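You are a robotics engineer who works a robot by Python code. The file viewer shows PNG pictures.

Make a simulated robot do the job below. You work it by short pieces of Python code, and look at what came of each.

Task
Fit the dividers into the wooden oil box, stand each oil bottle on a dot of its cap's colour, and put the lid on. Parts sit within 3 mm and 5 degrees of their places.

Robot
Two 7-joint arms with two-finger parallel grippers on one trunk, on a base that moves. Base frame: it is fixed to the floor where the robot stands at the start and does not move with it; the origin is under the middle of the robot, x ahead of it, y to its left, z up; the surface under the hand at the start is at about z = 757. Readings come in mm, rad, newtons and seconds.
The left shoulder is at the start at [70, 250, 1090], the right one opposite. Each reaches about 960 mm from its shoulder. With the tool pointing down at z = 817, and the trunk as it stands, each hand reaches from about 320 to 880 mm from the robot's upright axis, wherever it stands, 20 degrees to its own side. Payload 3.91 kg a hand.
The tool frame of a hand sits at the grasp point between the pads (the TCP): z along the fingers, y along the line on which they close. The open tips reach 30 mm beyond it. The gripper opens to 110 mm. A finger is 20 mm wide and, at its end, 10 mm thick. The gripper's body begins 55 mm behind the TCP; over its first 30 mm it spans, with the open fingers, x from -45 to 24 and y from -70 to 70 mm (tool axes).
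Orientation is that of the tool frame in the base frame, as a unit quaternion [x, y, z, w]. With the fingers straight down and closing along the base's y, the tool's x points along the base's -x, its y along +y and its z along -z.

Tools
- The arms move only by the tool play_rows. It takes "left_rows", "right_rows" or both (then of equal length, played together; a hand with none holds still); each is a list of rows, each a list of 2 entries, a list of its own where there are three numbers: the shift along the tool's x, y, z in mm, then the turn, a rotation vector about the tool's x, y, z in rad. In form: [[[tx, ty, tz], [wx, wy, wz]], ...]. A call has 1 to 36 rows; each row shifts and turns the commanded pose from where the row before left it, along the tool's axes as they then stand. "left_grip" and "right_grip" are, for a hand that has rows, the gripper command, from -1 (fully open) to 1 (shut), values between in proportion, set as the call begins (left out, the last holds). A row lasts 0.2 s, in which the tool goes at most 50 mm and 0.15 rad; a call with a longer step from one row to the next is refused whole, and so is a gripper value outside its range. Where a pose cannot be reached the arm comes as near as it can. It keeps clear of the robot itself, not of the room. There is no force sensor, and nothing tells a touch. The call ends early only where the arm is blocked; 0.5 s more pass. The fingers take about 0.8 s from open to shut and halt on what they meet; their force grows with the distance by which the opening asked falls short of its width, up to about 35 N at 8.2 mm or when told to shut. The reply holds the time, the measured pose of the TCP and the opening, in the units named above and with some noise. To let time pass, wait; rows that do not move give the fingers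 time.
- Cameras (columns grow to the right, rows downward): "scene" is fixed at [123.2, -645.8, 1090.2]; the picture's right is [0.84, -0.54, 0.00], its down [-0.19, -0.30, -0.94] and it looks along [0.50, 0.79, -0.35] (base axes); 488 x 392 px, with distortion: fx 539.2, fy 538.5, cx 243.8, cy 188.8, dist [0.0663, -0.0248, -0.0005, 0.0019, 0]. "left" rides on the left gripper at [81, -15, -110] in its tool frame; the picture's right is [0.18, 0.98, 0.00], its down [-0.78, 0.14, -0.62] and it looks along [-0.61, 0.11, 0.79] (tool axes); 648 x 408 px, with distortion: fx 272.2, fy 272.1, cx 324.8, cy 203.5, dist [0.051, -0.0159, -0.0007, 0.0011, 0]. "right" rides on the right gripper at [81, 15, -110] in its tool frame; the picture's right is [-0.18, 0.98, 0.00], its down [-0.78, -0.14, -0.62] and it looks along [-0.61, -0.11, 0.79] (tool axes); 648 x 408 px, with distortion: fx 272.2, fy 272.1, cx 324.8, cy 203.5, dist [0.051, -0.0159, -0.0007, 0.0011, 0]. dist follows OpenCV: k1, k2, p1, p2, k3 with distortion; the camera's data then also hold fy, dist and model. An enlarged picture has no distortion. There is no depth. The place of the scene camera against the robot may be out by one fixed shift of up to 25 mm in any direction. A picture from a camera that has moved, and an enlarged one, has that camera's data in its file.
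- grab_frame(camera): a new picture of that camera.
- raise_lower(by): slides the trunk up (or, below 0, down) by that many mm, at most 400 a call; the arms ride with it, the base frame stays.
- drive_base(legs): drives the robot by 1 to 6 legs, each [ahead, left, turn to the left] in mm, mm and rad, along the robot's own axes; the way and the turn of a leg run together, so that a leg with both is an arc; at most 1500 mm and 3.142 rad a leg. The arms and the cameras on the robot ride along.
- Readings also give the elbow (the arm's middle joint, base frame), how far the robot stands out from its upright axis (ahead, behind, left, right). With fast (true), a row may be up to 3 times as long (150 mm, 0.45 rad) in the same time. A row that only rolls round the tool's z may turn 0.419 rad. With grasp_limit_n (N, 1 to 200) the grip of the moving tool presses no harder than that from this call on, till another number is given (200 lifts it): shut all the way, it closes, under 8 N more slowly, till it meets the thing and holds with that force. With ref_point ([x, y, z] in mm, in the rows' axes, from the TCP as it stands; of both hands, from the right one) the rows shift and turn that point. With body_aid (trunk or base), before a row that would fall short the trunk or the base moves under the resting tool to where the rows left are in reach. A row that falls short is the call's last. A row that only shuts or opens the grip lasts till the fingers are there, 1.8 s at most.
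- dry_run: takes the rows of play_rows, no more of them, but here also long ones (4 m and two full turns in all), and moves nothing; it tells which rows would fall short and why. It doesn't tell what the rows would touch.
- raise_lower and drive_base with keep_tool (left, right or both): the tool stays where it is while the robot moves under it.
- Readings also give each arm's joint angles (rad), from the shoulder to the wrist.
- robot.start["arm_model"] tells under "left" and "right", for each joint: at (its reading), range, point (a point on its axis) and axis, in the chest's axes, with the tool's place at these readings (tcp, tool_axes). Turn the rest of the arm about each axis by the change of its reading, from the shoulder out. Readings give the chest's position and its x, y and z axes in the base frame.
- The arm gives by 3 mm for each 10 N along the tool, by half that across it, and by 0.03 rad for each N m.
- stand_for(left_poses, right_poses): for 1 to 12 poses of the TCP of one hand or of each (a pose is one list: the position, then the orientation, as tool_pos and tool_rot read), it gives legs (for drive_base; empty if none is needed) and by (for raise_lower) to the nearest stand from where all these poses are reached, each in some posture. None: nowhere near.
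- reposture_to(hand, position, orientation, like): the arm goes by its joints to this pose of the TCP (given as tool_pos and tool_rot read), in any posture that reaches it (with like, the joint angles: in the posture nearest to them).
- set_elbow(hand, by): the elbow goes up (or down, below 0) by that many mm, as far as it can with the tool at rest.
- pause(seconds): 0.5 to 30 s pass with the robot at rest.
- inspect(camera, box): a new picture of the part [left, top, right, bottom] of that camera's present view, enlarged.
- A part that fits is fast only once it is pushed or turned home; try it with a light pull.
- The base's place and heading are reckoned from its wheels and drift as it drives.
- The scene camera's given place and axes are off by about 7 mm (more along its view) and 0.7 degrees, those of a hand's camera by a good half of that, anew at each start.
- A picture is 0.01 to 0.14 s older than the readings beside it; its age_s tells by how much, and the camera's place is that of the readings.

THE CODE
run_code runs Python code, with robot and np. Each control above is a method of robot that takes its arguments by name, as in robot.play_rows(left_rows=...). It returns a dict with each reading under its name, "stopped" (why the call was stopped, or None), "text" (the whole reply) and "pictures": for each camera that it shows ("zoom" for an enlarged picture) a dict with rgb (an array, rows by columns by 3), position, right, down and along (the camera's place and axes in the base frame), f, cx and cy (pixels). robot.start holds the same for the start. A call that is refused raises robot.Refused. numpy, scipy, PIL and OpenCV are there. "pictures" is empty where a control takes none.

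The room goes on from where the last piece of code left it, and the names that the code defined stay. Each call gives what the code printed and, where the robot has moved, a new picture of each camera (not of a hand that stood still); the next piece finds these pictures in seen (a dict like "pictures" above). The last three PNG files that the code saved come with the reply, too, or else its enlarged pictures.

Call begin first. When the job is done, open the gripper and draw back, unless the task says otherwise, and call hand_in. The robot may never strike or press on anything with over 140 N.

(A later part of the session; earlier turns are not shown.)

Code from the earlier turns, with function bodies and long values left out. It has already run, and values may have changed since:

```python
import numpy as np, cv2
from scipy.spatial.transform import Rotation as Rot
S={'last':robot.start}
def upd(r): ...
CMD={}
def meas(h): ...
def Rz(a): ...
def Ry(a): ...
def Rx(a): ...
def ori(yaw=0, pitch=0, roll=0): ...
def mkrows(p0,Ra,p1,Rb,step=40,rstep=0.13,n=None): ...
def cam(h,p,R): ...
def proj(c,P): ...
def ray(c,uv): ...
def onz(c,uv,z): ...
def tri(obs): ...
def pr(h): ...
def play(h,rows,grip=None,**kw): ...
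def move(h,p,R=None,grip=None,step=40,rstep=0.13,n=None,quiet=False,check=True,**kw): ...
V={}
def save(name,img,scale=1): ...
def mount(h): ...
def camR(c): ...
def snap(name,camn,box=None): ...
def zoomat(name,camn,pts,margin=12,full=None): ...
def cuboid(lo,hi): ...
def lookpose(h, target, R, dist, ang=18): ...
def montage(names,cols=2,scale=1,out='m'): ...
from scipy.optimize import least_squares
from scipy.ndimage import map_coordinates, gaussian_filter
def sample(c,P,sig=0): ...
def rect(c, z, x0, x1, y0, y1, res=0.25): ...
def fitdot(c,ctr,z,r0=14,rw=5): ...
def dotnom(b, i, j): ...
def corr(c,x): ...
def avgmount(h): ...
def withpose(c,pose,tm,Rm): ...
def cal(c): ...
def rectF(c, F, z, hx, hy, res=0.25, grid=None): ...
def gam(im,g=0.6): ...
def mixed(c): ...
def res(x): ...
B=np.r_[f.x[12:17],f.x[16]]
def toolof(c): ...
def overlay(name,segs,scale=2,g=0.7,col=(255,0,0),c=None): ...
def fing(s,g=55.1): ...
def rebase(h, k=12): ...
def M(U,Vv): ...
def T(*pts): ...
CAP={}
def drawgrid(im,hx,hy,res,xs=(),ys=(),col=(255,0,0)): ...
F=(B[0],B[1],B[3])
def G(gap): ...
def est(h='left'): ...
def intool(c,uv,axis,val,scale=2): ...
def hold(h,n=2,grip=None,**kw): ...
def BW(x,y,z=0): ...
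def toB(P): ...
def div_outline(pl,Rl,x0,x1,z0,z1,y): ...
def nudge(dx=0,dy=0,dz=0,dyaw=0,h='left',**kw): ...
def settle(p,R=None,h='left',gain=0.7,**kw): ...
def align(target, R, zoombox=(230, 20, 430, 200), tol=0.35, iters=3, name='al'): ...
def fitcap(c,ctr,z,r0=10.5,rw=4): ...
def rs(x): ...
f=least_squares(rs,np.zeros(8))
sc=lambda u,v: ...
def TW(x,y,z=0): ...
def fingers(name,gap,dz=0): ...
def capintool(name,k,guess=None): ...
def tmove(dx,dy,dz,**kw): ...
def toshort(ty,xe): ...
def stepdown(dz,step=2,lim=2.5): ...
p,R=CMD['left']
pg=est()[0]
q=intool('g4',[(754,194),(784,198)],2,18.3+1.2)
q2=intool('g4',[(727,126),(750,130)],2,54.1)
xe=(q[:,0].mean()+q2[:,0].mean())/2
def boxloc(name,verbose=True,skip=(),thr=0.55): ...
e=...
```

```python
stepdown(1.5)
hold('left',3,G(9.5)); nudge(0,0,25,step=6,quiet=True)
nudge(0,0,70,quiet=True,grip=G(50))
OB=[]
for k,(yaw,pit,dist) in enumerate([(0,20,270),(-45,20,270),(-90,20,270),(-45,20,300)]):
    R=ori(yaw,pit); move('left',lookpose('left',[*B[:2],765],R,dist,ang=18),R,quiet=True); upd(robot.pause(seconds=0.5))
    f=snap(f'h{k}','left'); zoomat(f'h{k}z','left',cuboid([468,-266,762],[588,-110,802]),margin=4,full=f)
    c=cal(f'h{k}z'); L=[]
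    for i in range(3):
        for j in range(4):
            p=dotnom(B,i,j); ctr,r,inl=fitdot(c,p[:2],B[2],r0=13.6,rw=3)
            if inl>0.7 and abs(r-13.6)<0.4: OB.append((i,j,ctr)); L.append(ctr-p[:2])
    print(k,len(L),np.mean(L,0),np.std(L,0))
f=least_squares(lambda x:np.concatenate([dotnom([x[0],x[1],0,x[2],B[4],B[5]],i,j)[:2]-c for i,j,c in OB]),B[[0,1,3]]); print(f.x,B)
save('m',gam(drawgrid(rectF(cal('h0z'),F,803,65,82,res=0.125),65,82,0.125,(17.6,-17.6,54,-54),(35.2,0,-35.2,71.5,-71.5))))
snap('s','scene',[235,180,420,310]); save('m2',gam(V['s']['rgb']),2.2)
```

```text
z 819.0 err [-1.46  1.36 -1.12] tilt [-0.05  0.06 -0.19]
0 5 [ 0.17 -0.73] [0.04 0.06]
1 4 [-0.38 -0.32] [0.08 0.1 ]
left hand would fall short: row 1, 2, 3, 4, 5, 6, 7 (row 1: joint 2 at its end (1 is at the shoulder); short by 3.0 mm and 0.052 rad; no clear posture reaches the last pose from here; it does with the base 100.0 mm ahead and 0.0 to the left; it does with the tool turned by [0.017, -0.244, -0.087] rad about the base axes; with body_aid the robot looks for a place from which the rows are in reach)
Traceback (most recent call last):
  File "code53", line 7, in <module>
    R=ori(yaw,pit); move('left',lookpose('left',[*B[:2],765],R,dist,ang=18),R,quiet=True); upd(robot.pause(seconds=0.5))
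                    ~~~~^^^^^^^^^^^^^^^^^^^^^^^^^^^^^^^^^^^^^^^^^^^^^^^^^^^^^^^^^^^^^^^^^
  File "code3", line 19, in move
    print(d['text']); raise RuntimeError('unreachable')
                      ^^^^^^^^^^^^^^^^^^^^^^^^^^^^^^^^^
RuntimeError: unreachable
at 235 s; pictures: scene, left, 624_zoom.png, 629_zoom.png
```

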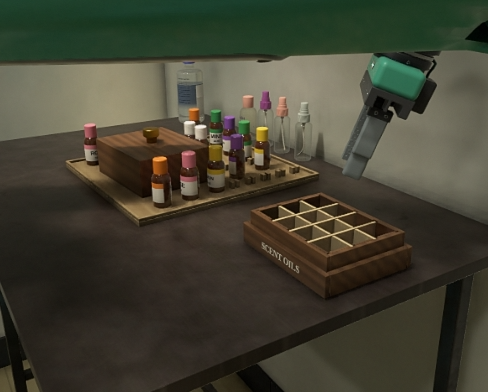

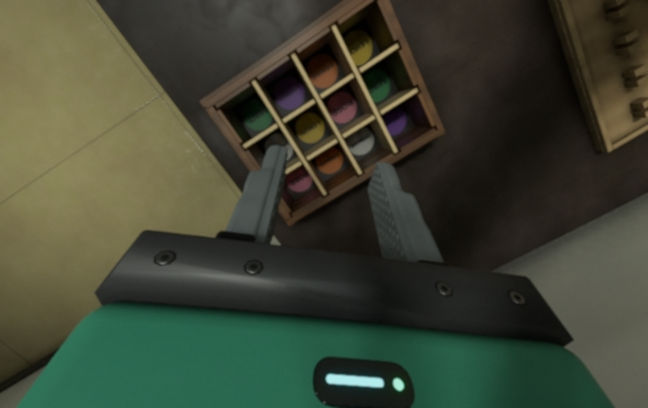

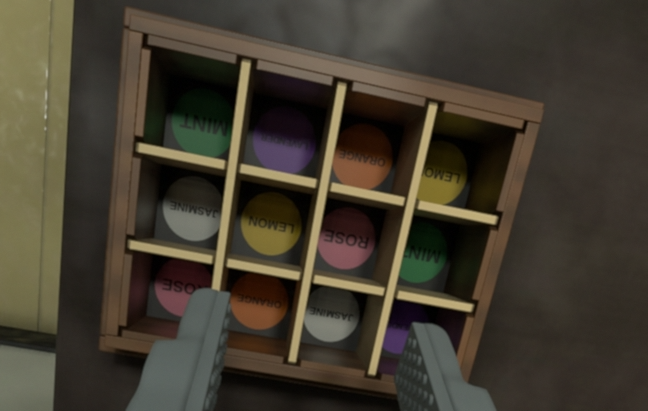

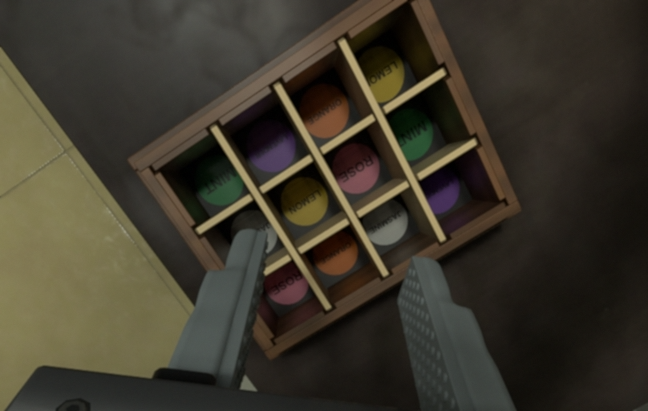

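```python
def gridloc(name,verbose=True):
    c0=V[name]; c=cal(c0); H,W=c['rgb'].shape[:2]; z=802.3
    t=np.arange(-6,6.01,0.1); out={0:[],1:[]}
    segs=[(0,x,y) for x in(-17.6,17.6) for y0 in(-52.8,-17.6,17.6,52.8) for y in y0+np.array([-9,-3,3,9])]+[(1,x,y) for y in(-35.2,0,35.2) for x0 in(-35.2,0,35.2) for x in x0+np.array([-9,-3,3,9])]
    for ax,x,y in segs:
        L=np.zeros((5,len(t),3)); L[...,0]=x; L[...,1]=y; L[...,2]=z
        L[...,ax]+=t; L[...,1-ax]+=np.linspace(-2,2,5)[:,None]
        P=L@Rz(B[3]).T+np.r_[B[:2],0]; uv=proj(c,P.reshape(-1,3))
        if uv.min()<1 or uv[:,0].max()>W-2 or uv[:,1].max()>H-2: continue
        im=sample(c,P).mean(0); g=gaussian_filter(im[:,:2].mean(1),1.5); d=np.gradient(g)
        w=32; sc=np.minimum(d[:-w],-d[w:]); s2=np.sqrt(np.clip(d[:-w],0,None)*np.clip(-d[w:],0,None)); k=s2.argmax()
        col=im[k+8:k+w-8].mean(0)
        if sc[k]>0.015*g[k+w//2] and abs(t[k]+1.6)<3 and 0.86<col[1]/col[0]<1.0 and 0.6<col[2]/col[0]<0.83: out[ax].append(t[k]+1.6)
    off=np.array([np.median(out[a]) if len(out[a])>=4 else 0 for a in(0,1)])
    p,R=toolof(c0); pl=Rz(-B[3])@(p-np.r_[B[:2],0])-np.r_[off,0]
    if verbose: print('grid n',len(out[0]),len(out[1]),'off',off,'mad',[np.median(np.abs(np.array(out[a])-off[a])).round(2) if out[a] else None for a in(0,1)],'tool in box',pl)
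    return pl,Rz(-B[3])@R
B[1]-=0.4; F=(B[0],B[1],B[3])
for n in('h0z','h1z','al'): gridloc(n); boxloc(n)
# lid outline on the tray
cc=cal('s4z'); H_=V['s4z']['rgb'].shape[0]
LIDP=np.array([onz(*M(*p),829)[0,:2] for p in [(207,1067),(668,1128),(587,1451),(221,1422)]]); print(LIDP)
def clearance(k,yaw,present,gap=32):
    a=np.linspace(-10,10,11); b=np.linspace(gap/2,gap/2+10,6)
    Q=np.array([[x,s*y,0] for x in a for y in b for s in(-1,1)])@Rz(yaw).T+CAP[k]
    d=[np.linalg.norm(Q[:,:2]-CAP[o][:2],axis=1).min()-10.5 for o in present if o!=k]
    d.append(min(-cv2.pointPolygonTest(LIDP.astype(np.float32),(float(q[0]),float(q[1])),True) for q in Q))
    return min(d)
PLAN=[((2,0),'pink1'),((2,1),'orange1'),((1,0),'white1'),((2,2),'white2'),((1,1),'yellow1'),((0,0),'green1'),((2,3),'purple1'),((1,2),'pink2'),((0,1),'purple2'),((1,3),'green2'),((0,2),'orange2'),((0,3),'yellow2')]
pres=[k for _,k in PLAN]
for cell,k in PLAN:
    print(cell,k,[(y,round(clearance(k,y,pres),1)) for y in(-90,-65,-45,-25,0,25)]); pres.remove(k)
```

```text
grid n 32 33 off [ 0.1 -0.4] mad [np.float64(0.1), np.float64(0.1)] tool in box [ 38.49   0.27 902.1 ]
dots [(0, 0), (0, 1), (0, 2), (0, 3), (1, 0), (1, 1), (1, 2), (1, 3), (2, 0), (2, 1), (2, 2)] corr [-0.22  0.39  0.04] tool in box [ 38.36   0.26 902.1 ]
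grid n 30 36 off [-0.4 -0. ] mad [np.float64(0.05), np.float64(0.1)] tool in box [ 27.46 -24.71 902.1 ]
dots [(0, 0), (0, 1), (0, 2), (0, 3), (1, 1), (1, 2), (1, 3), (2, 1), (2, 2)] corr [0.43 0.02 0.08] tool in box [ 27.48 -24.68 902.1 ]
grid n 26 20 off [1.35 1.5 ] mad [np.float64(0.15), np.float64(0.0)] tool in box [  3.64 -36.24 861.09]
dots [(0, 0), (0, 2), (1, 0)] corr [-0.28 -0.7  -0.02] tool in box [  4.73 -35.45 861.09]
[[406.8  102.38]
 [395.26 266.21]
 [524.39 276.31]
 [537.42 110.05]]
(2, 0) pink1 [(-90, np.float64(11.2)), (-65, np.float64(9.7)), (-45, np.float64(12.5)), (-25, 18.3), (0, 19.4), (25, 18.1)]
(2, 1) orange1 [(-90, 37.7), (-65, 29.6), (-45, 23.8), (-25, 20.9), (0, 22.0), (25, 20.7)]
(1, 0) white1 [(-90, 6.1), (-65, 5.0), (-45, 6.5), (-25, np.float64(1.1)), (0, np.float64(2.1)), (25, np.float64(0.3))]
(2, 2) white2 [(-90, 7.0), (-65, 5.9), (-45, 7.5), (-25, 12.2), (0, 21.7), (25, 15.2)]
(1, 1) yellow1 [(-90, 31.0), (-65, 23.7), (-45, 17.7), (-25, 14.8), (0, 15.9), (25, 14.6)]
(0, 0) green1 [(-90, np.float64(28.5)), (-65, np.float64(23.6)), (-45, np.float64(15.7)), (-25, np.float64(9.5)), (0, np.float64(10.5)), (25, np.float64(8.8))]
(2, 3) purple1 [(-90, 20.0), (-65, 20.3), (-45, 27.6), (-25, np.float64(33.7)), (0, 36.6), (25, 26.8)]
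(1, 2) pink2 [(-90, 36.7), (-65, 32.1), (-45, 24.5), (-25, 21.2), (0, 22.0), (25, 20.9)]
(0, 1) purple2 [(-90, np.float64(42.6)), (-65, np.float64(33.6)), (-45, np.float64(26.6)), (-25, np.float64(24.3)), (0, np.float64(25.8)), (25, np.float64(25.0))]
(1, 3) green2 [(-90, np.float64(19.1)), (-65, np.float64(28.2)), (-45, np.float64(29.4)), (-25, np.float64(23.1)), (0, np.float64(13.3)), (25, np.float64(11.7))]
(0, 2) orange2 [(-90, 81.6), (-65, 83.1), (-45, 81.4), (-25, 82.9), (0, 90.3), (25, 99.8)]
(0, 3) yellow2 [(-90, 84.1), (-65, 82.5), (-45, 84.7), (-25, 90.7), (0, 100.4), (25, 91.9)]
at 235 s; pictures: none, as the robot has not moved
```

```python
def gridloc(name,verbose=True):
    c0=V[name]; c=cal(c0); H,W=c['rgb'].shape[:2]; z=802.3
    t=np.arange(-6,6.01,0.1); D=[]; cb=toB(c['position'])[0]
    segs=[(0,x,y) for x in(-17.6,17.6) for y0 in(-52.8,-17.6,17.6,52.8) for y in y0+np.array([-9,-3,3,9])]+[(1,x,y) for y in(-35.2,0,35.2) for x0 in(-35.2,0,35.2) for x in x0+np.array([-9,-3,3,9])]
    for ax,x,y in segs:
        L=np.zeros((5,len(t),3)); L[...,0]=x; L[...,1]=y; L[...,2]=z
        L[...,ax]+=t; L[...,1-ax]+=np.linspace(-2,2,5)[:,None]
        P=L@Rz(B[3]).T+np.r_[B[:2],0]; uv=proj(c,P.reshape(-1,3))
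        if uv.min()<1 or uv[:,0].max()>W-2 or uv[:,1].max()>H-2: continue
        im=sample(c,P).mean(0); g=gaussian_filter(im[:,:2].mean(1),1.5); d=np.gradient(g)
        w=32; sc=np.minimum(d[:-w],-d[w:]); s2=np.sqrt(np.clip(d[:-w],0,None)*np.clip(-d[w:],0,None)); k=s2.argmax()
        col=im[k+8:k+w-8].mean(0)
        if sc[k]>0.015*g[k+w//2] and abs(t[k]+1.6)<3 and 0.86<col[1]/col[0]<1.0 and 0.6<col[2]/col[0]<0.83:
            D.append((ax,t[k]+1.6,((x,y)[ax]-cb[ax])/(cb[2]-z)))
    D=np.array(D).reshape(-1,3); ax=D[:,0].astype(int)
    f=least_squares(lambda x:np.r_[(x[ax]+x[2]*D[:,2]-D[:,1])/0.3,x[:2]/1.0,x[2]/0.6],np.zeros(3),loss='soft_l1'); off=f.x
    p,R=toolof(c0); pl=Rz(-B[3])@(p-np.r_[B[:2],0])-off
    if verbose: print('  grid n',(ax==0).sum(),(ax==1).sum(),'off',off,'rms',(np.std(f.fun[:-3])*0.3).round(2) if len(D) else None,'tool in box',pl)
    return pl,Rz(-B[3])@R
for n in('h0z','h1z','al'): gridloc(n)
RP=ori(-45+B[3],0); ZT=960; ZG=854
def capfit2(name,guess,zt=840):
    # circle of the cap top from the whole rim that is seen, radius fixed
    c=cal(name); ctr,r,inl=fitcap(c,guess,zt); p,R=toolof(V[name])
    return R.T@(np.r_[ctr,zt]-p),r,inl,ctr
def hover(k):
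    p=CMD['left'][0]
    if p[2]<925: move('left',[p[0],p[1],930],quiet=True)
    move('left',[*CAP[k][:2],925],RP,grip=G(32),quiet=True,step=45)
    move('left',[*CAP[k][:2],876],quiet=True,step=17); upd(robot.pause(seconds=0.5))
    snap('hv','left',[260,115,400,225]); q,r,inl,ctr=capfit2('hv',CAP[k]); print(k,'cap in tool',q,round(r,2),inl)
    return q,r,inl,ctr
def circ(ctr,z,r): return [[ctr[0]+r*np.cos(a),ctr[1]+r*np.sin(a),z] for a in np.linspace(0,2*np.pi,40)]
q,r,inl,ctr=hover('pink1')
save('m',overlay('hv',[circ(ctr,840,r)],1.6))
```

```text
grid n 32 33 off [ 0.16 -0.4   0.38] rms 0.15 tool in box [ 38.43   0.26 901.72]
  grid n 30 36 off [-0.35  0.06  0.13] rms 0.15 tool in box [ 27.41 -24.77 901.97]
  grid n 26 20 off [1.06 1.27 0.61] rms 0.12 tool in box [  3.94 -36.01 860.48]
pink1 cap in tool [-10.25   8.51  34.67] 9.96 0.44
at 239 s; pictures: scene, left, m.png
```

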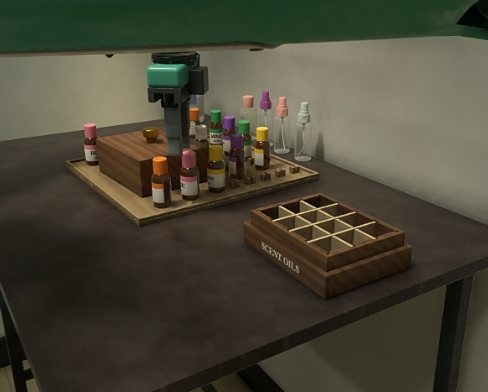

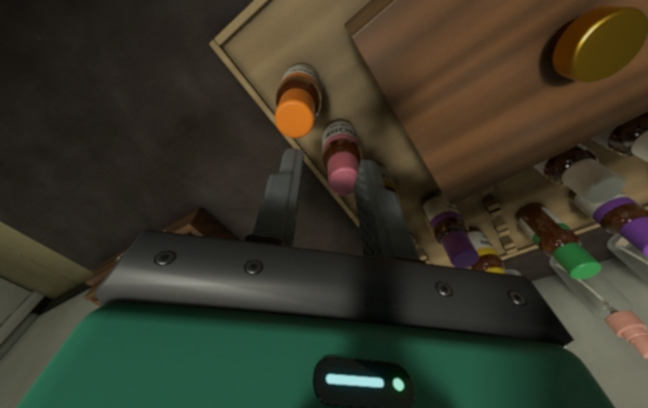

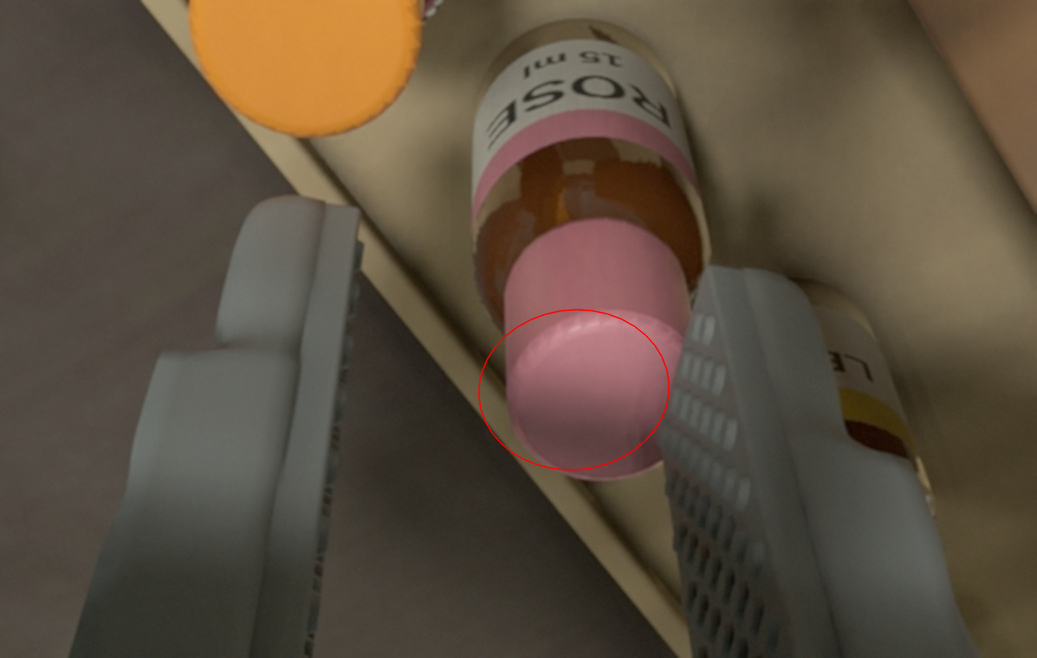

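```python
pr('left'); print(CMD['left'][0],CAP['pink1']); print(S['last']['text'])
for n in('h0z','h1z'):
    c=V[n]; print(n,c['tool'][0]-c['cmd'][0],np.degrees(Rot.from_matrix(c['tool'][1]@c['cmd'][1].T).as_rotvec()))
```

```text
left t 239.2 pos [455.6  58.  874.7] err [-14.92  -2.1   -1.3 ] roterr deg [ 0.11 -0.04  3.24] gap 31.4 q [1.531, 0.515, -1.597, 2.077, 1.513, -1.548, 0.815]
[470.52  60.1  876.  ] [470.52  60.1  840.  ]
time_s: 239.2
left_tool_pos: [455.6, 58.0, 874.7]
left_tool_rot: [0.365, 0.931, 0.001, 0.0]
left_finger_gap: 31.4
left_joint angles: [1.531, 0.515, -1.597, 2.077, 1.513, -1.548, 0.815]
left_elbow: [429.8, 431.7, 1078.6]
right_tool_pos: [539.2, -480.8, 1081.1]
right_tool_rot: [0.174, 0.985, -0.001, 0.001]
right_finger_gap: 110.0
right_joint angles: [1.735, 1.21, -1.3, 1.665, -1.471, 1.984, -2.311]
right_elbow: [225.3, -617.0, 1123.7]
trunk travel left (down, up): [-526.0, 414.0]
robot x, y, heading: [-1.0, -0.3, 0.001]
stands out: [594.0, 290.0, 494.0, 692.0]
chest position: [3.6, -1.6, 1091.3]
chest axes: [[1.0, 0.0, -0.0036], [0.0, 1.0, 0.0013], [0.0036, -0.0013, 1.0]]
h0z [-1.58  1.15 -1.11] [-0.02  0.04 -0.11]
h1z [-0.28  3.99 -0.91] [-0.14 -0.36  3.25]
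at 239 s; pictures: none, as the robot has not moved
```

```python
CMD['left']=est()
def move(h,p,R=None,grip=None,step=40,rstep=0.13,n=None,quiet=False,check=True,lim=4.5,**kw):
    p0,Ra=CMD[h]; p=np.array(p,float)
    if R is None: R=Ra
    rows=mkrows(p0,Ra,p,R,step,rstep,n)
    if check:
        d=robot.dry_run(**{h+'_rows':rows[:36]})
        if 'every row is in reach' not in d['text']:
            print(d['text']); raise RuntimeError('unreachable')
    for i in range(0,len(rows),36):
        r=play(h,rows[i:i+36],grip,**kw)
        if r['stopped']:
            CMD[h]=meas(h); pr(h); raise RuntimeError('stopped')
    CMD[h]=(p,R)
    pm,Rm_=meas(h)
    if np.linalg.norm(pm-p)>lim or np.degrees(Rot.from_matrix(Rm_@R.T).magnitude())>1.2:
        pr(h); print(r['text']); raise RuntimeError('off the tracked pose')
    if not quiet: pr(h)
    return r
def soft_rebase(name,g=0.5):
    pe,Re=toolof(V[name]); pt,Rt=CMD['left']; er=Rot.from_matrix(Re@Rt.T).as_rotvec()
    CMD['left']=(pt+g*(pe-pt),Rot.from_rotvec(g*er).as_matrix()@Rt)
move('left',[*CAP['pink1'][:2],876],RP,step=8); upd(robot.pause(seconds=0.5))
snap('hv','left',[260,115,400,225]); q,r,inl,ctr=capfit2('hv',CAP['pink1']); print(q,r,inl,ctr)
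save('m',overlay('hv',[circ(ctr,840,r)],1.6))
```

```text
left t 240.0 pos [470.6  61.  876.1] err [0.08 0.9  0.1 ] roterr deg [-0.04 -0.11 -0.36] gap 31.4 q [1.532, 0.518, -1.593, 2.039, 1.515, -1.546, 0.714]
[-0.83  0.27 35.87] 10.48665960747202 0.82 [471.52  60.26]
at 241 s; pictures: scene, left, m.png
```

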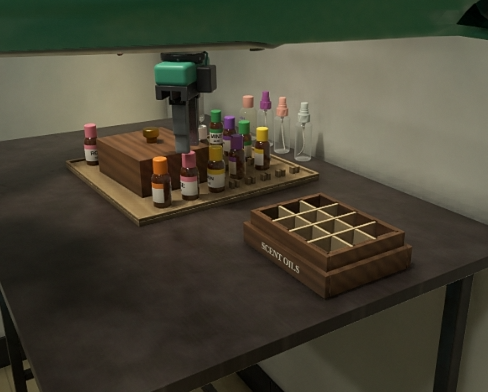

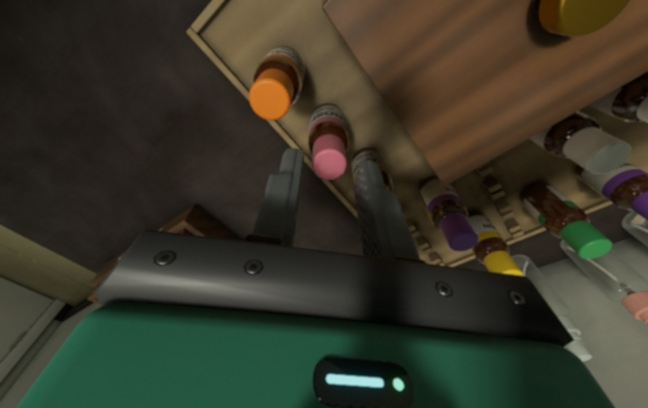

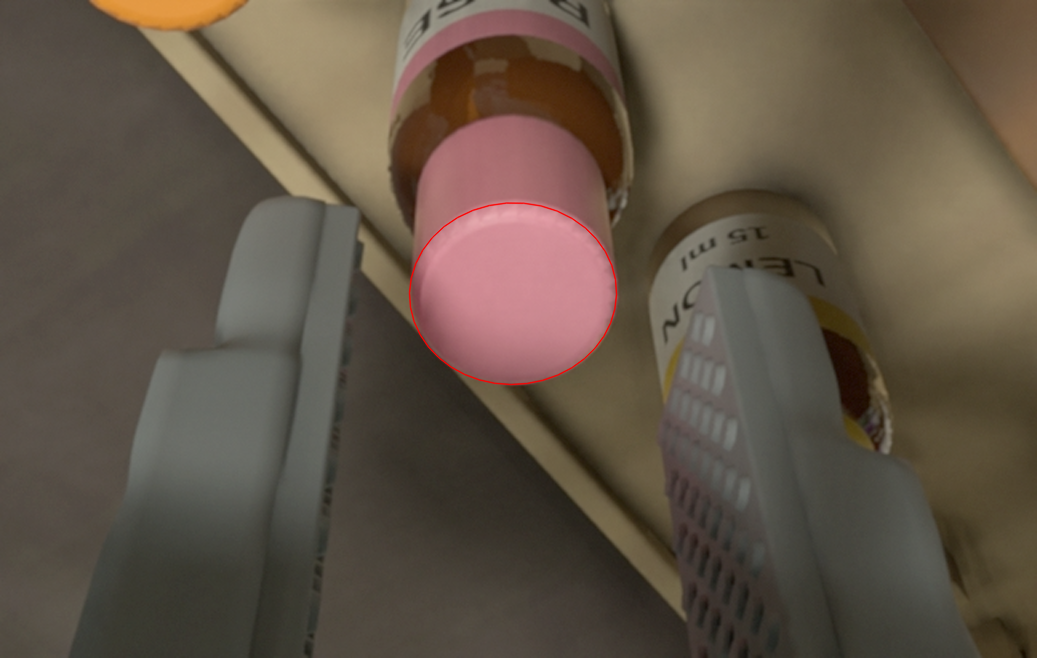

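```python
def inhand(name,zt,x0=0):
    # far arc of the cap top in the tool frame, between the fingers
    c=cal(name); p,R=toolof(V[name]); ctr=np.array([x0,0.4]); r0=10.5; rw=3
    for it in range(3):
        th=np.pi+np.linspace(-0.75,0.55,30); rs=np.arange(r0-rw,r0+rw,0.05)
        L=np.stack([ctr[0]+np.cos(th)[:,None]*rs,ctr[1]+np.sin(th)[:,None]*rs,np.full((len(th),len(rs)),zt)],-1)
        im=gaussian_filter(sample(c,L@R.T+p),(0,3,0)); g=np.linalg.norm(np.gradient(im,axis=1),axis=-1)
        pts=L[np.arange(len(th)),g.argmax(1),:2]
        f=least_squares(lambda x:np.r_[np.linalg.norm(pts-x,axis=1)-r0,(x[1]-0.4)*1.0],ctr,loss='cauchy',f_scale=0.2)
        ctr=f.x; inl=(np.abs(f.fun[:-1])<0.3).mean(); rw=2
    return ctr,inl,[p+R@np.array(v) for v in circ(ctr,zt,r0)]
def grab(q):
    soft_rebase('hv',0.4)
    tmove(q[0],q[1]-0.4,0,quiet=True)
    p=CMD['left'][0]; move('left',[p[0],p[1],ZG],step=6,quiet=True)
    hold('left',1,1.0,grasp_limit_n=20); hold('left',2); 
    zg=(est()[0][2]+ZG)/2; gap=S['last']['left_finger_gap']; print('  gripped: gap',gap,'z',round(zg,1))
    assert 17<gap<22.5
    move('left',[p[0],p[1],ZG+15],step=5,quiet=True)
    move('left',[p[0],p[1],ZT],step=23,quiet=True)
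    snap('ih','left',[260,115,400,225]); ctr,inl,cc=inhand('ih',zg-840); print('  in hand',ctr,inl,'gap',S['last']['left_finger_gap'])
    return ctr,inl,cc,zg
ih,inl,cc,zg=grab(q)
save('m',overlay('ih',[cc],1.6))
```

```text
gripped: gap 19.6 z 854.3
  in hand [1.34 0.82] 1.0 gap 19.6
at 246 s; pictures: scene, left, m.png
```

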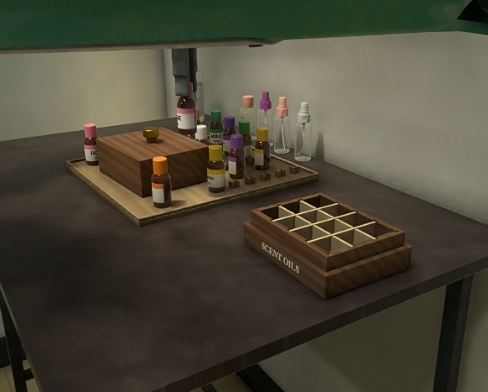

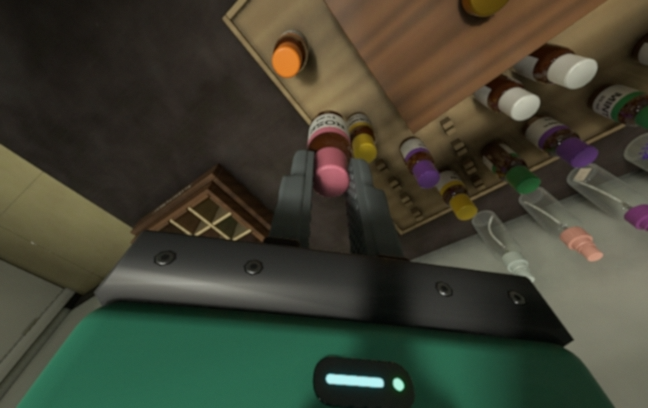

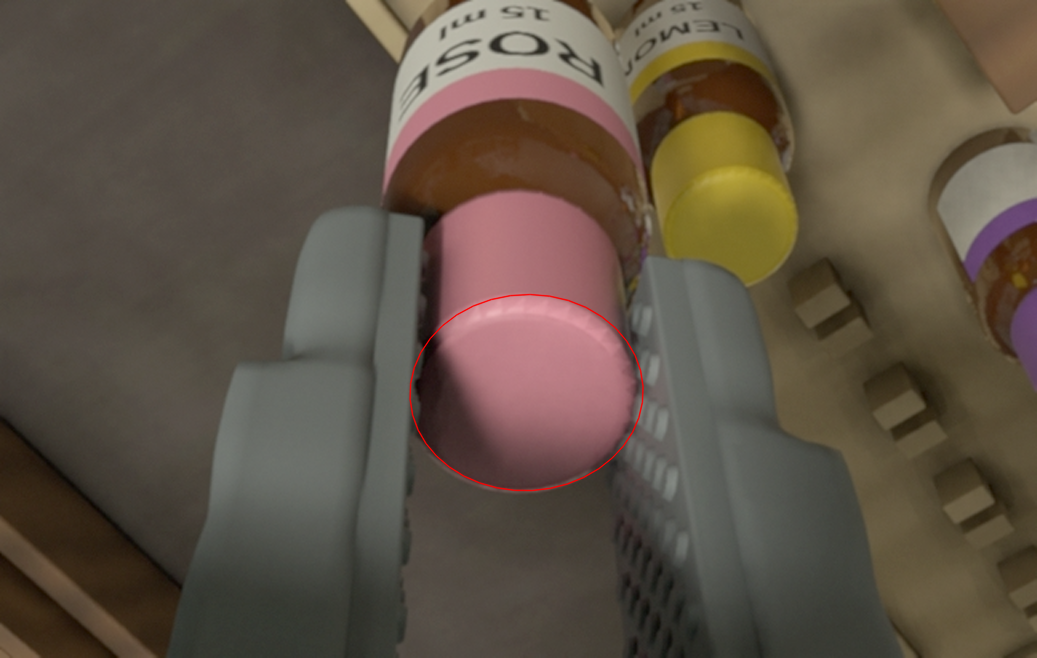

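```python
PITCH=35.15
def cellxy(cell): return np.array([(cell[0]-1)*PITCH,(cell[1]-1.5)*PITCH])
def cyl(c,ctr,z0,z1,r):
    d=np.array(ctr[:2])-c['position'][:2]; d/=np.linalg.norm(d); n=np.array([-d[1],d[0]])
    return [circ(ctr,z0,r)]+[[[*(ctr[:2]+s*r*n),z0],[*(ctr[:2]+s*r*n),z1]] for s in(-1,1)]
def overcell(cell,ih,zg):
    off=(Rz(-B[3])@RP@np.array([ih[0],ih[1],0]))[:2]; tgt=cellxy(cell)-off
    move('left',BW(*tgt,ZT),RP,quiet=True,step=42)
    move('left',BW(*tgt,zg+43),quiet=True,step=16)
    for it in range(3):
        upd(robot.pause(seconds=0.5)); snap('al','left',[190,20,470,210]); pl,Rl=gridloc('al')
        bot=pl+Rl@np.array([ih[0],ih[1],zg-764.5]); e=cellxy(cell)-bot[:2]
        print('  bottom',bot,'err',e,'tilt',np.degrees(Rot.from_matrix(Rz(B[3])@Rl@RP.T).as_rotvec()))
        if it==0: soft_rebase('al',0.3); 
        if np.abs(e).max()<0.5 or it==2: break
        nudge(e[0],e[1],0,quiet=True)
    c=cal(snap('s','scene',[235,130,420,279]))
    uv=proj(c,BW(*cellxy(cell),815))[0]; cs=cal(snap('s0','scene')); uv=proj(cs,BW(*cellxy(cell),822))[0]
    snap('s','scene',[uv[0]-45,uv[1]-36,uv[0]+45,uv[1]+36])
    W=BW(*cellxy(cell),0)
    a=overlay('s',cyl(cal('s'),W,bot[2],bot[2]+45,14.0)+[circ(W,802.5,16)],1.6)
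    b=overlay('al',cyl(cal('al'),W,bot[2],bot[2]+45,14.0),1.5)
    H=max(a.shape[0],b.shape[0]); pad=lambda im:np.vstack([im,np.zeros((H-im.shape[0],im.shape[1],3),np.uint8)])
    return np.hstack([pad(a),pad(b)]),e
im,e=overcell((2,0),np.array([0.9,0.6]),zg); save('m',im)
```

```text
grid n 16 19 off [ 0.09 -0.17  0.59] rms 0.15 tool in box [ 35.02 -54.02 897.23]
  bottom [ 34.98 -52.99 807.44] err [0.17 0.27] tilt [-0.03 -0.11 -0.27]
at 250 s; pictures: scene, left, m.png
```

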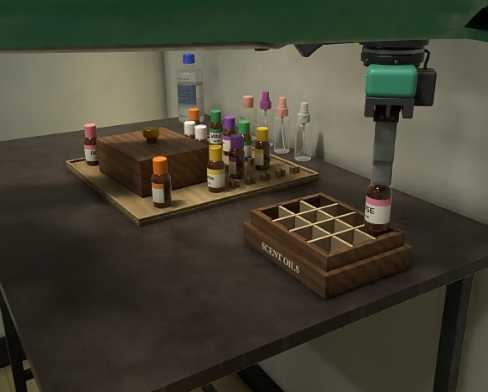

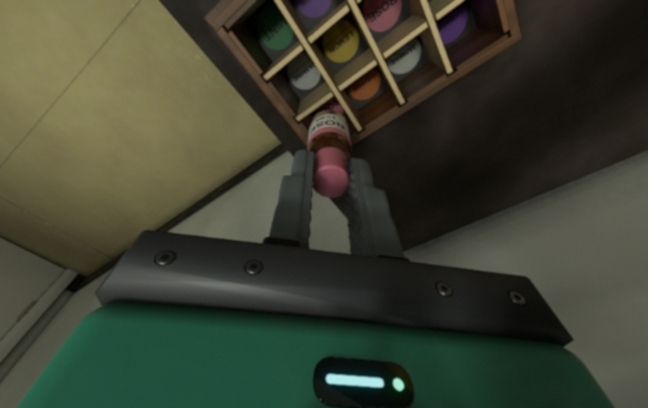

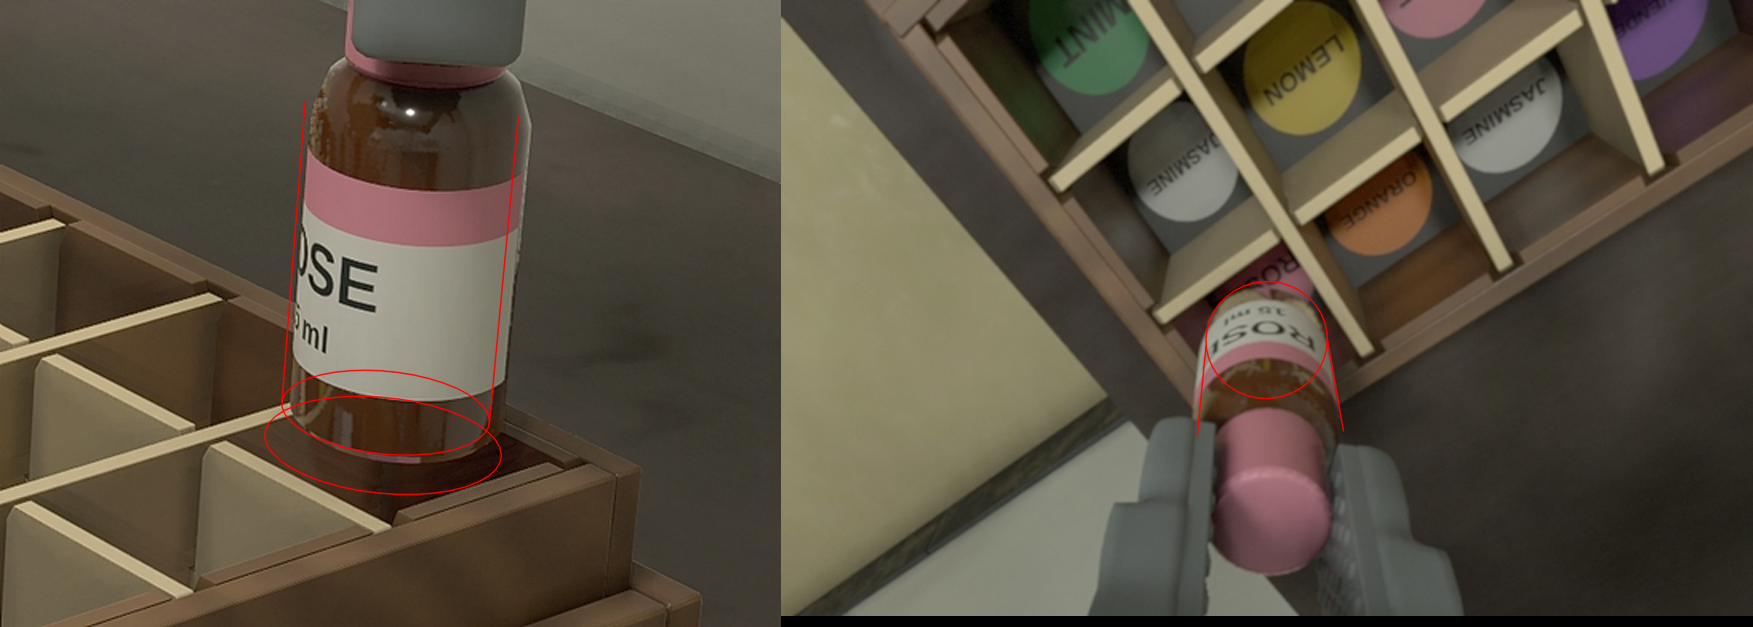

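```python
def lower(zg,check=True):
    z0=est()[0][2]-CMD['left'][0][2]
    for d in (6,6):
        e=stepdown(d,step=3)
        if e[2]>2.6: raise RuntimeError('lag')
    e=stepdown(CMD['left'][0][2]-(zg+4),step=6)
    if e[2]>2.6: raise RuntimeError('lag')
    e=stepdown(4.6,step=2)
tmove(1.6,0,0,quiet=True)
lower(zg)
snap('al','left',[190,20,470,210]); gridloc('al')
snap('s','scene',[300,150,420,270])
save('m',gam(V['al']['rgb']),1.5); save('m2',gam(V['s']['rgb']),1.8)
```

```text
z 892.3 err [ 0.22 -0.29  0.82] tilt [ 0.01 -0.05 -0.2 ]
z 885.8 err [0.35 0.86 0.31] tilt [ 0.04 -0.15 -0.21]
z 858.4 err [-0.25 -0.46  0.07] tilt [ 0.04 -0.15 -0.15]
z 854.0 err [-0.32 -0.14  0.35] tilt [ 0.04 -0.09 -0.16]
  grid n 18 19 off [0.47 0.22 0.93] rms 0.13 tool in box [ 33.37 -53.13 853.1 ]
at 254 s; pictures: scene, left, m.png, m2.png
```

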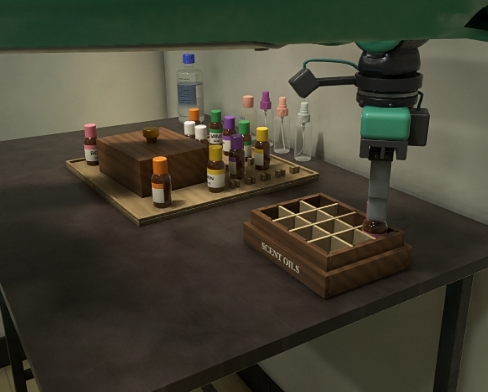

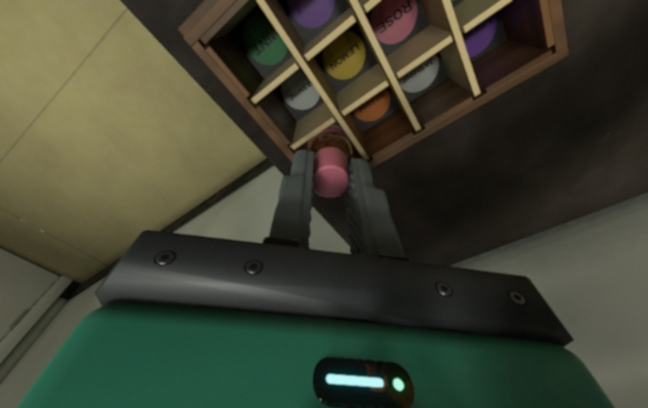

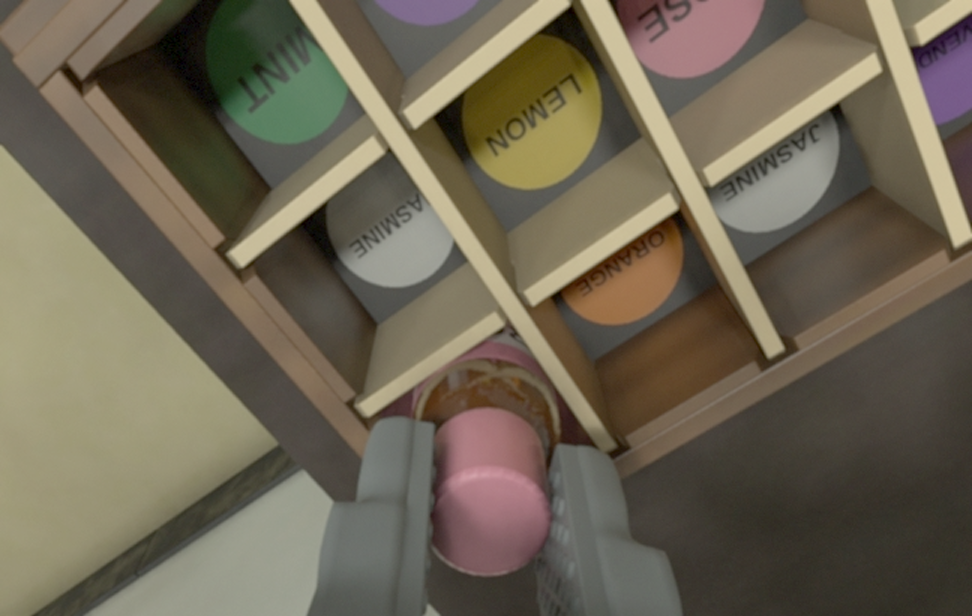

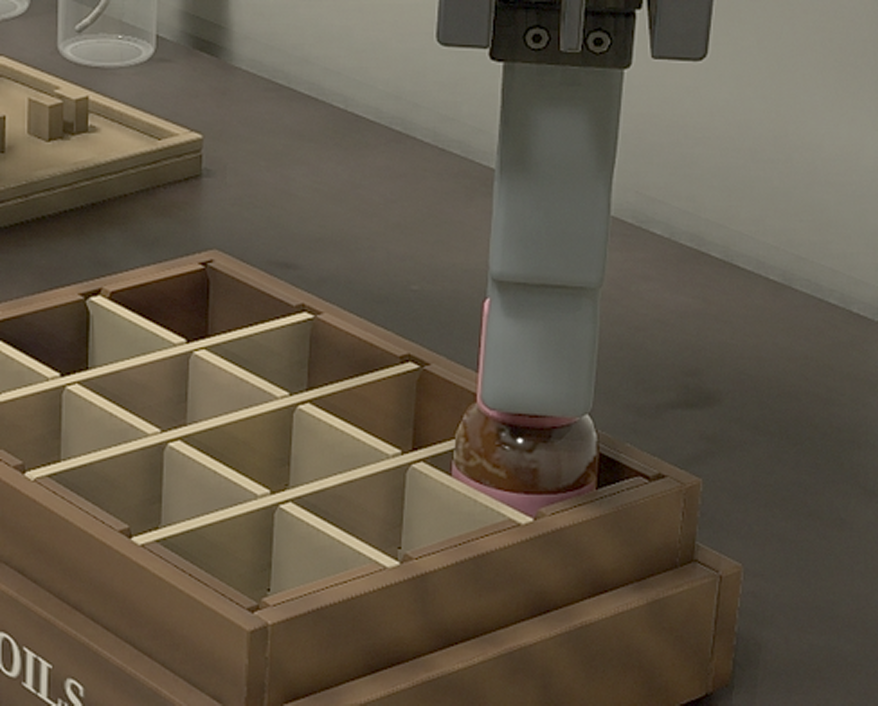

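```python
PLACED={}
def release(cell,k):
    hold('left',4,G(28))
    nudge(0,0,24,step=6,quiet=True); upd(robot.pause(seconds=0.5))
    snap('al','left',[190,20,470,210]); pl,Rl=gridloc('al',False)
    snap('rl','left',[260,115,400,225]); q,r,inl,ctr=capfit2('rl',BW(*cellxy(cell)))
    b=pl+Rl@q; print('  placed',k,cell,'offset',b[:2]-cellxy(cell),round(r,2),inl); PLACED[cell]=k
    im=overlay('rl',[circ(ctr,840,r)],0.8)
    nudge(0,0,930-CMD['left'][0][2],quiet=True,step=25)
    return im
def fetch(k,cell):
    q,r,inl,ctr=hover(k)
    if np.abs(q[:2]).max()>2 or inl<0.6:
        assert np.abs(q[:2]).max()<5
        tmove(q[0],q[1]-0.4,0,quiet=True); upd(robot.pause(seconds=0.5))
        snap('hv','left',[260,115,400,225]); q,r,inl,ctr=capfit2('hv',ctr); print(k,'cap in tool',q,round(r,2),inl)
        assert np.abs(q[:2]).max()<2 and inl>0.5
    a=overlay('hv',[circ(ctr,840,r)],0.8)
    ih,inl,cc,zg=grab(q); b=overlay('ih',[cc],0.8)
    im,e=overcell(cell,np.array([ih[0]-1.5,0.6]),zg)
    return np.hstack([a,b]),im,zg
r0=release((2,0),'pink1')
a,im,zg=fetch('orange1',(2,1))
save('m',np.hstack([r0,a])); save('m2',im)
```

```text
placed pink1 (2, 0) offset [-1.75  0.57] 10.41 1.0
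orange1 cap in tool [ 1.91  1.31 35.71] 10.41 0.84
  gripped: gap 19.9 z 853.6
  in hand [0.98 0.31] 1.0 gap 19.7
  grid n 25 26 off [0.7  0.05 0.95] rms 0.13 tool in box [ 34.01 -17.69 896.52]
  bottom [ 34.54 -17.78 807.45] err [0.61 0.21] tilt [-0.09  0.17  0.3 ]
  grid n 25 25 off [ 0.67 -0.17  0.47] rms 0.15 tool in box [ 34.85 -17.45 896.17]
  bottom [ 35.34 -17.45 807.11] err [-0.19 -0.12] tilt [-0.03  0.19  0.24]
at 272 s; pictures: scene, left, m.png, m2.png
```

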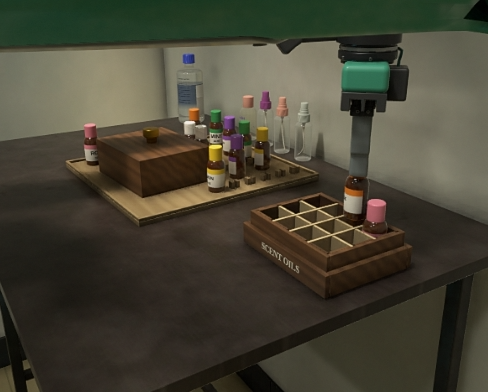

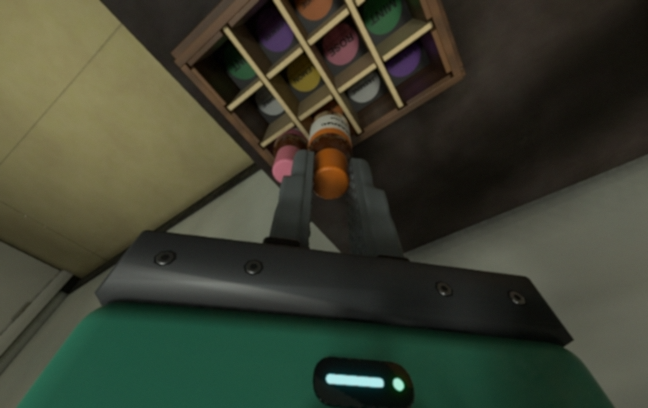

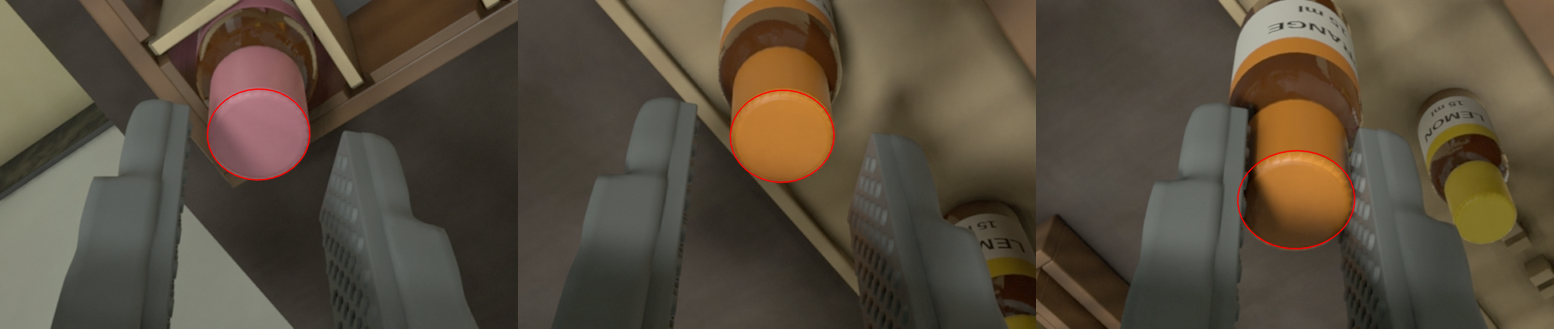

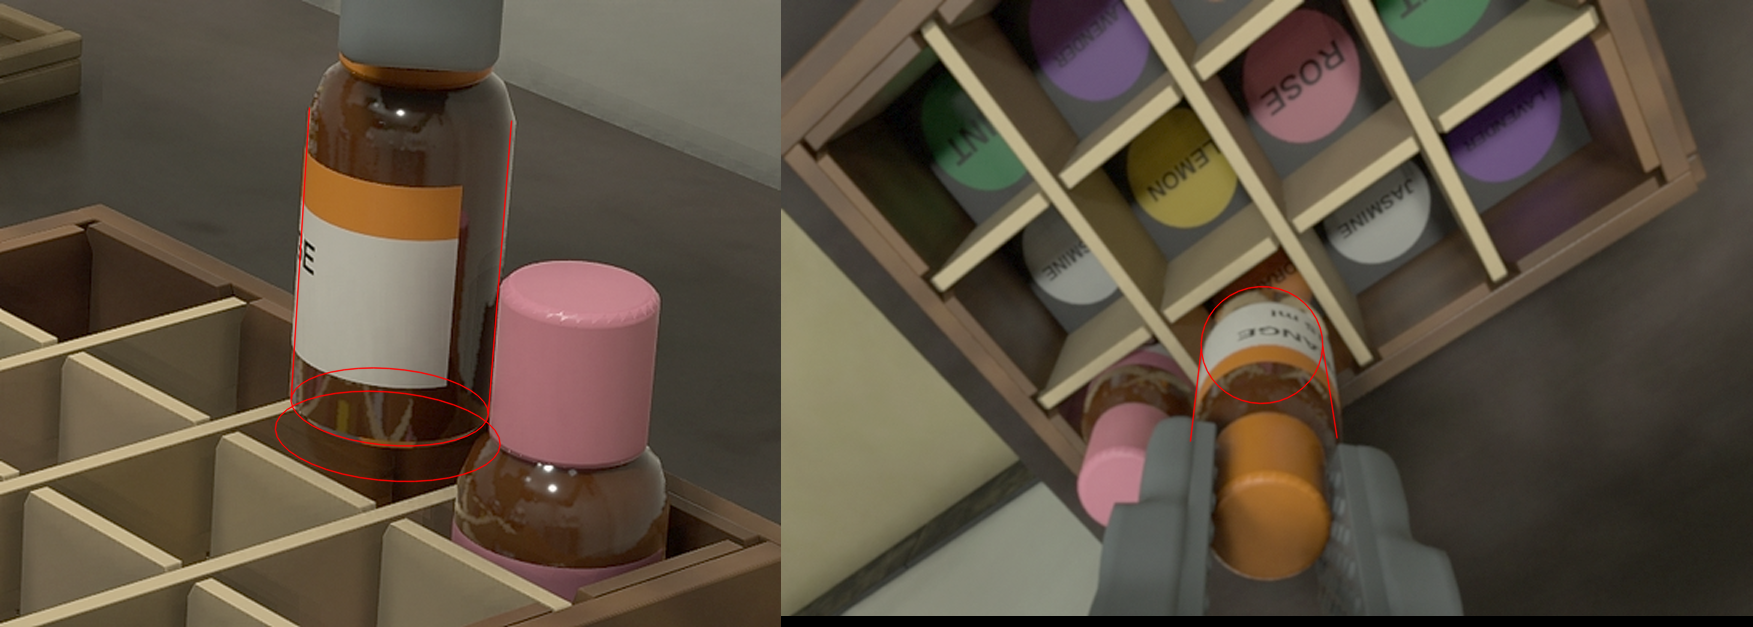

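```python
c=cal('s'); ctr,r,inl=fitcap(c,BW(*cellxy((2,0))),840); u1=proj(c,[*ctr,840])[0]; print(toB([*ctr,840]),r,inl)
c2=cal('rl'); ctr2,r,inl=fitcap(c2,BW(*cellxy((2,0))),840); u2=proj(c2,[*ctr2,840])[0]
P,e=tri([(c,u1),(c2,u2)]); print(toB(P),e,cellxy((2,0)))
lower(zg); r0=release((2,1),'orange1')
a,im,zg=fetch('white1',(1,0))
save('m',np.hstack([r0,a])); save('m2',im)
```

```text
[[ 36.64 -48.18 840.  ]] 9.143244396942093 0.26
[[ 32.77 -51.7  841.99]] [array([-0.5,  0.2]), array([0. , 0.7])] [ 35.15 -52.72]
z 891.5 err [-0.19 -0.46  0.71] tilt [0.01 0.13 0.09]
z 885.2 err [1.26 0.16 0.35] tilt [-0.03  0.16  0.16]
z 857.7 err [-0.43 -0.16  0.19] tilt [-0.03  0.15  0.15]
z 854.0 err [ 0.12 -0.22  1.06] tilt [-0.02  0.08  0.18]
  placed orange1 (2, 1) offset [-0.25  1.17] 10.49 1.0
white1 cap in tool [-1.07  0.23 36.22] 10.24 0.8
  gripped: gap 19.6 z 853.8
  in hand [0.62 0.39] 0.9333333333333333 gap 19.6
  grid n 22 31 off [0.29 0.04 0.6 ] rms 0.15 tool in box [ -2.18 -52.19 895.84]
  bottom [ -1.32 -52.68 806.59] err [ 1.32 -0.04] tilt [-0.18  0.13 -0.23]
  grid n 22 31 off [ 0.95 -0.51 -0.09] rms 0.15 tool in box [ -1.3  -51.86 895.31]
  bottom [ -0.46 -52.32 806.05] err [ 0.46 -0.41] tilt [-0.16  0.14 -0.22]
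at 295 s; pictures: scene, left, m.png, m2.png
```

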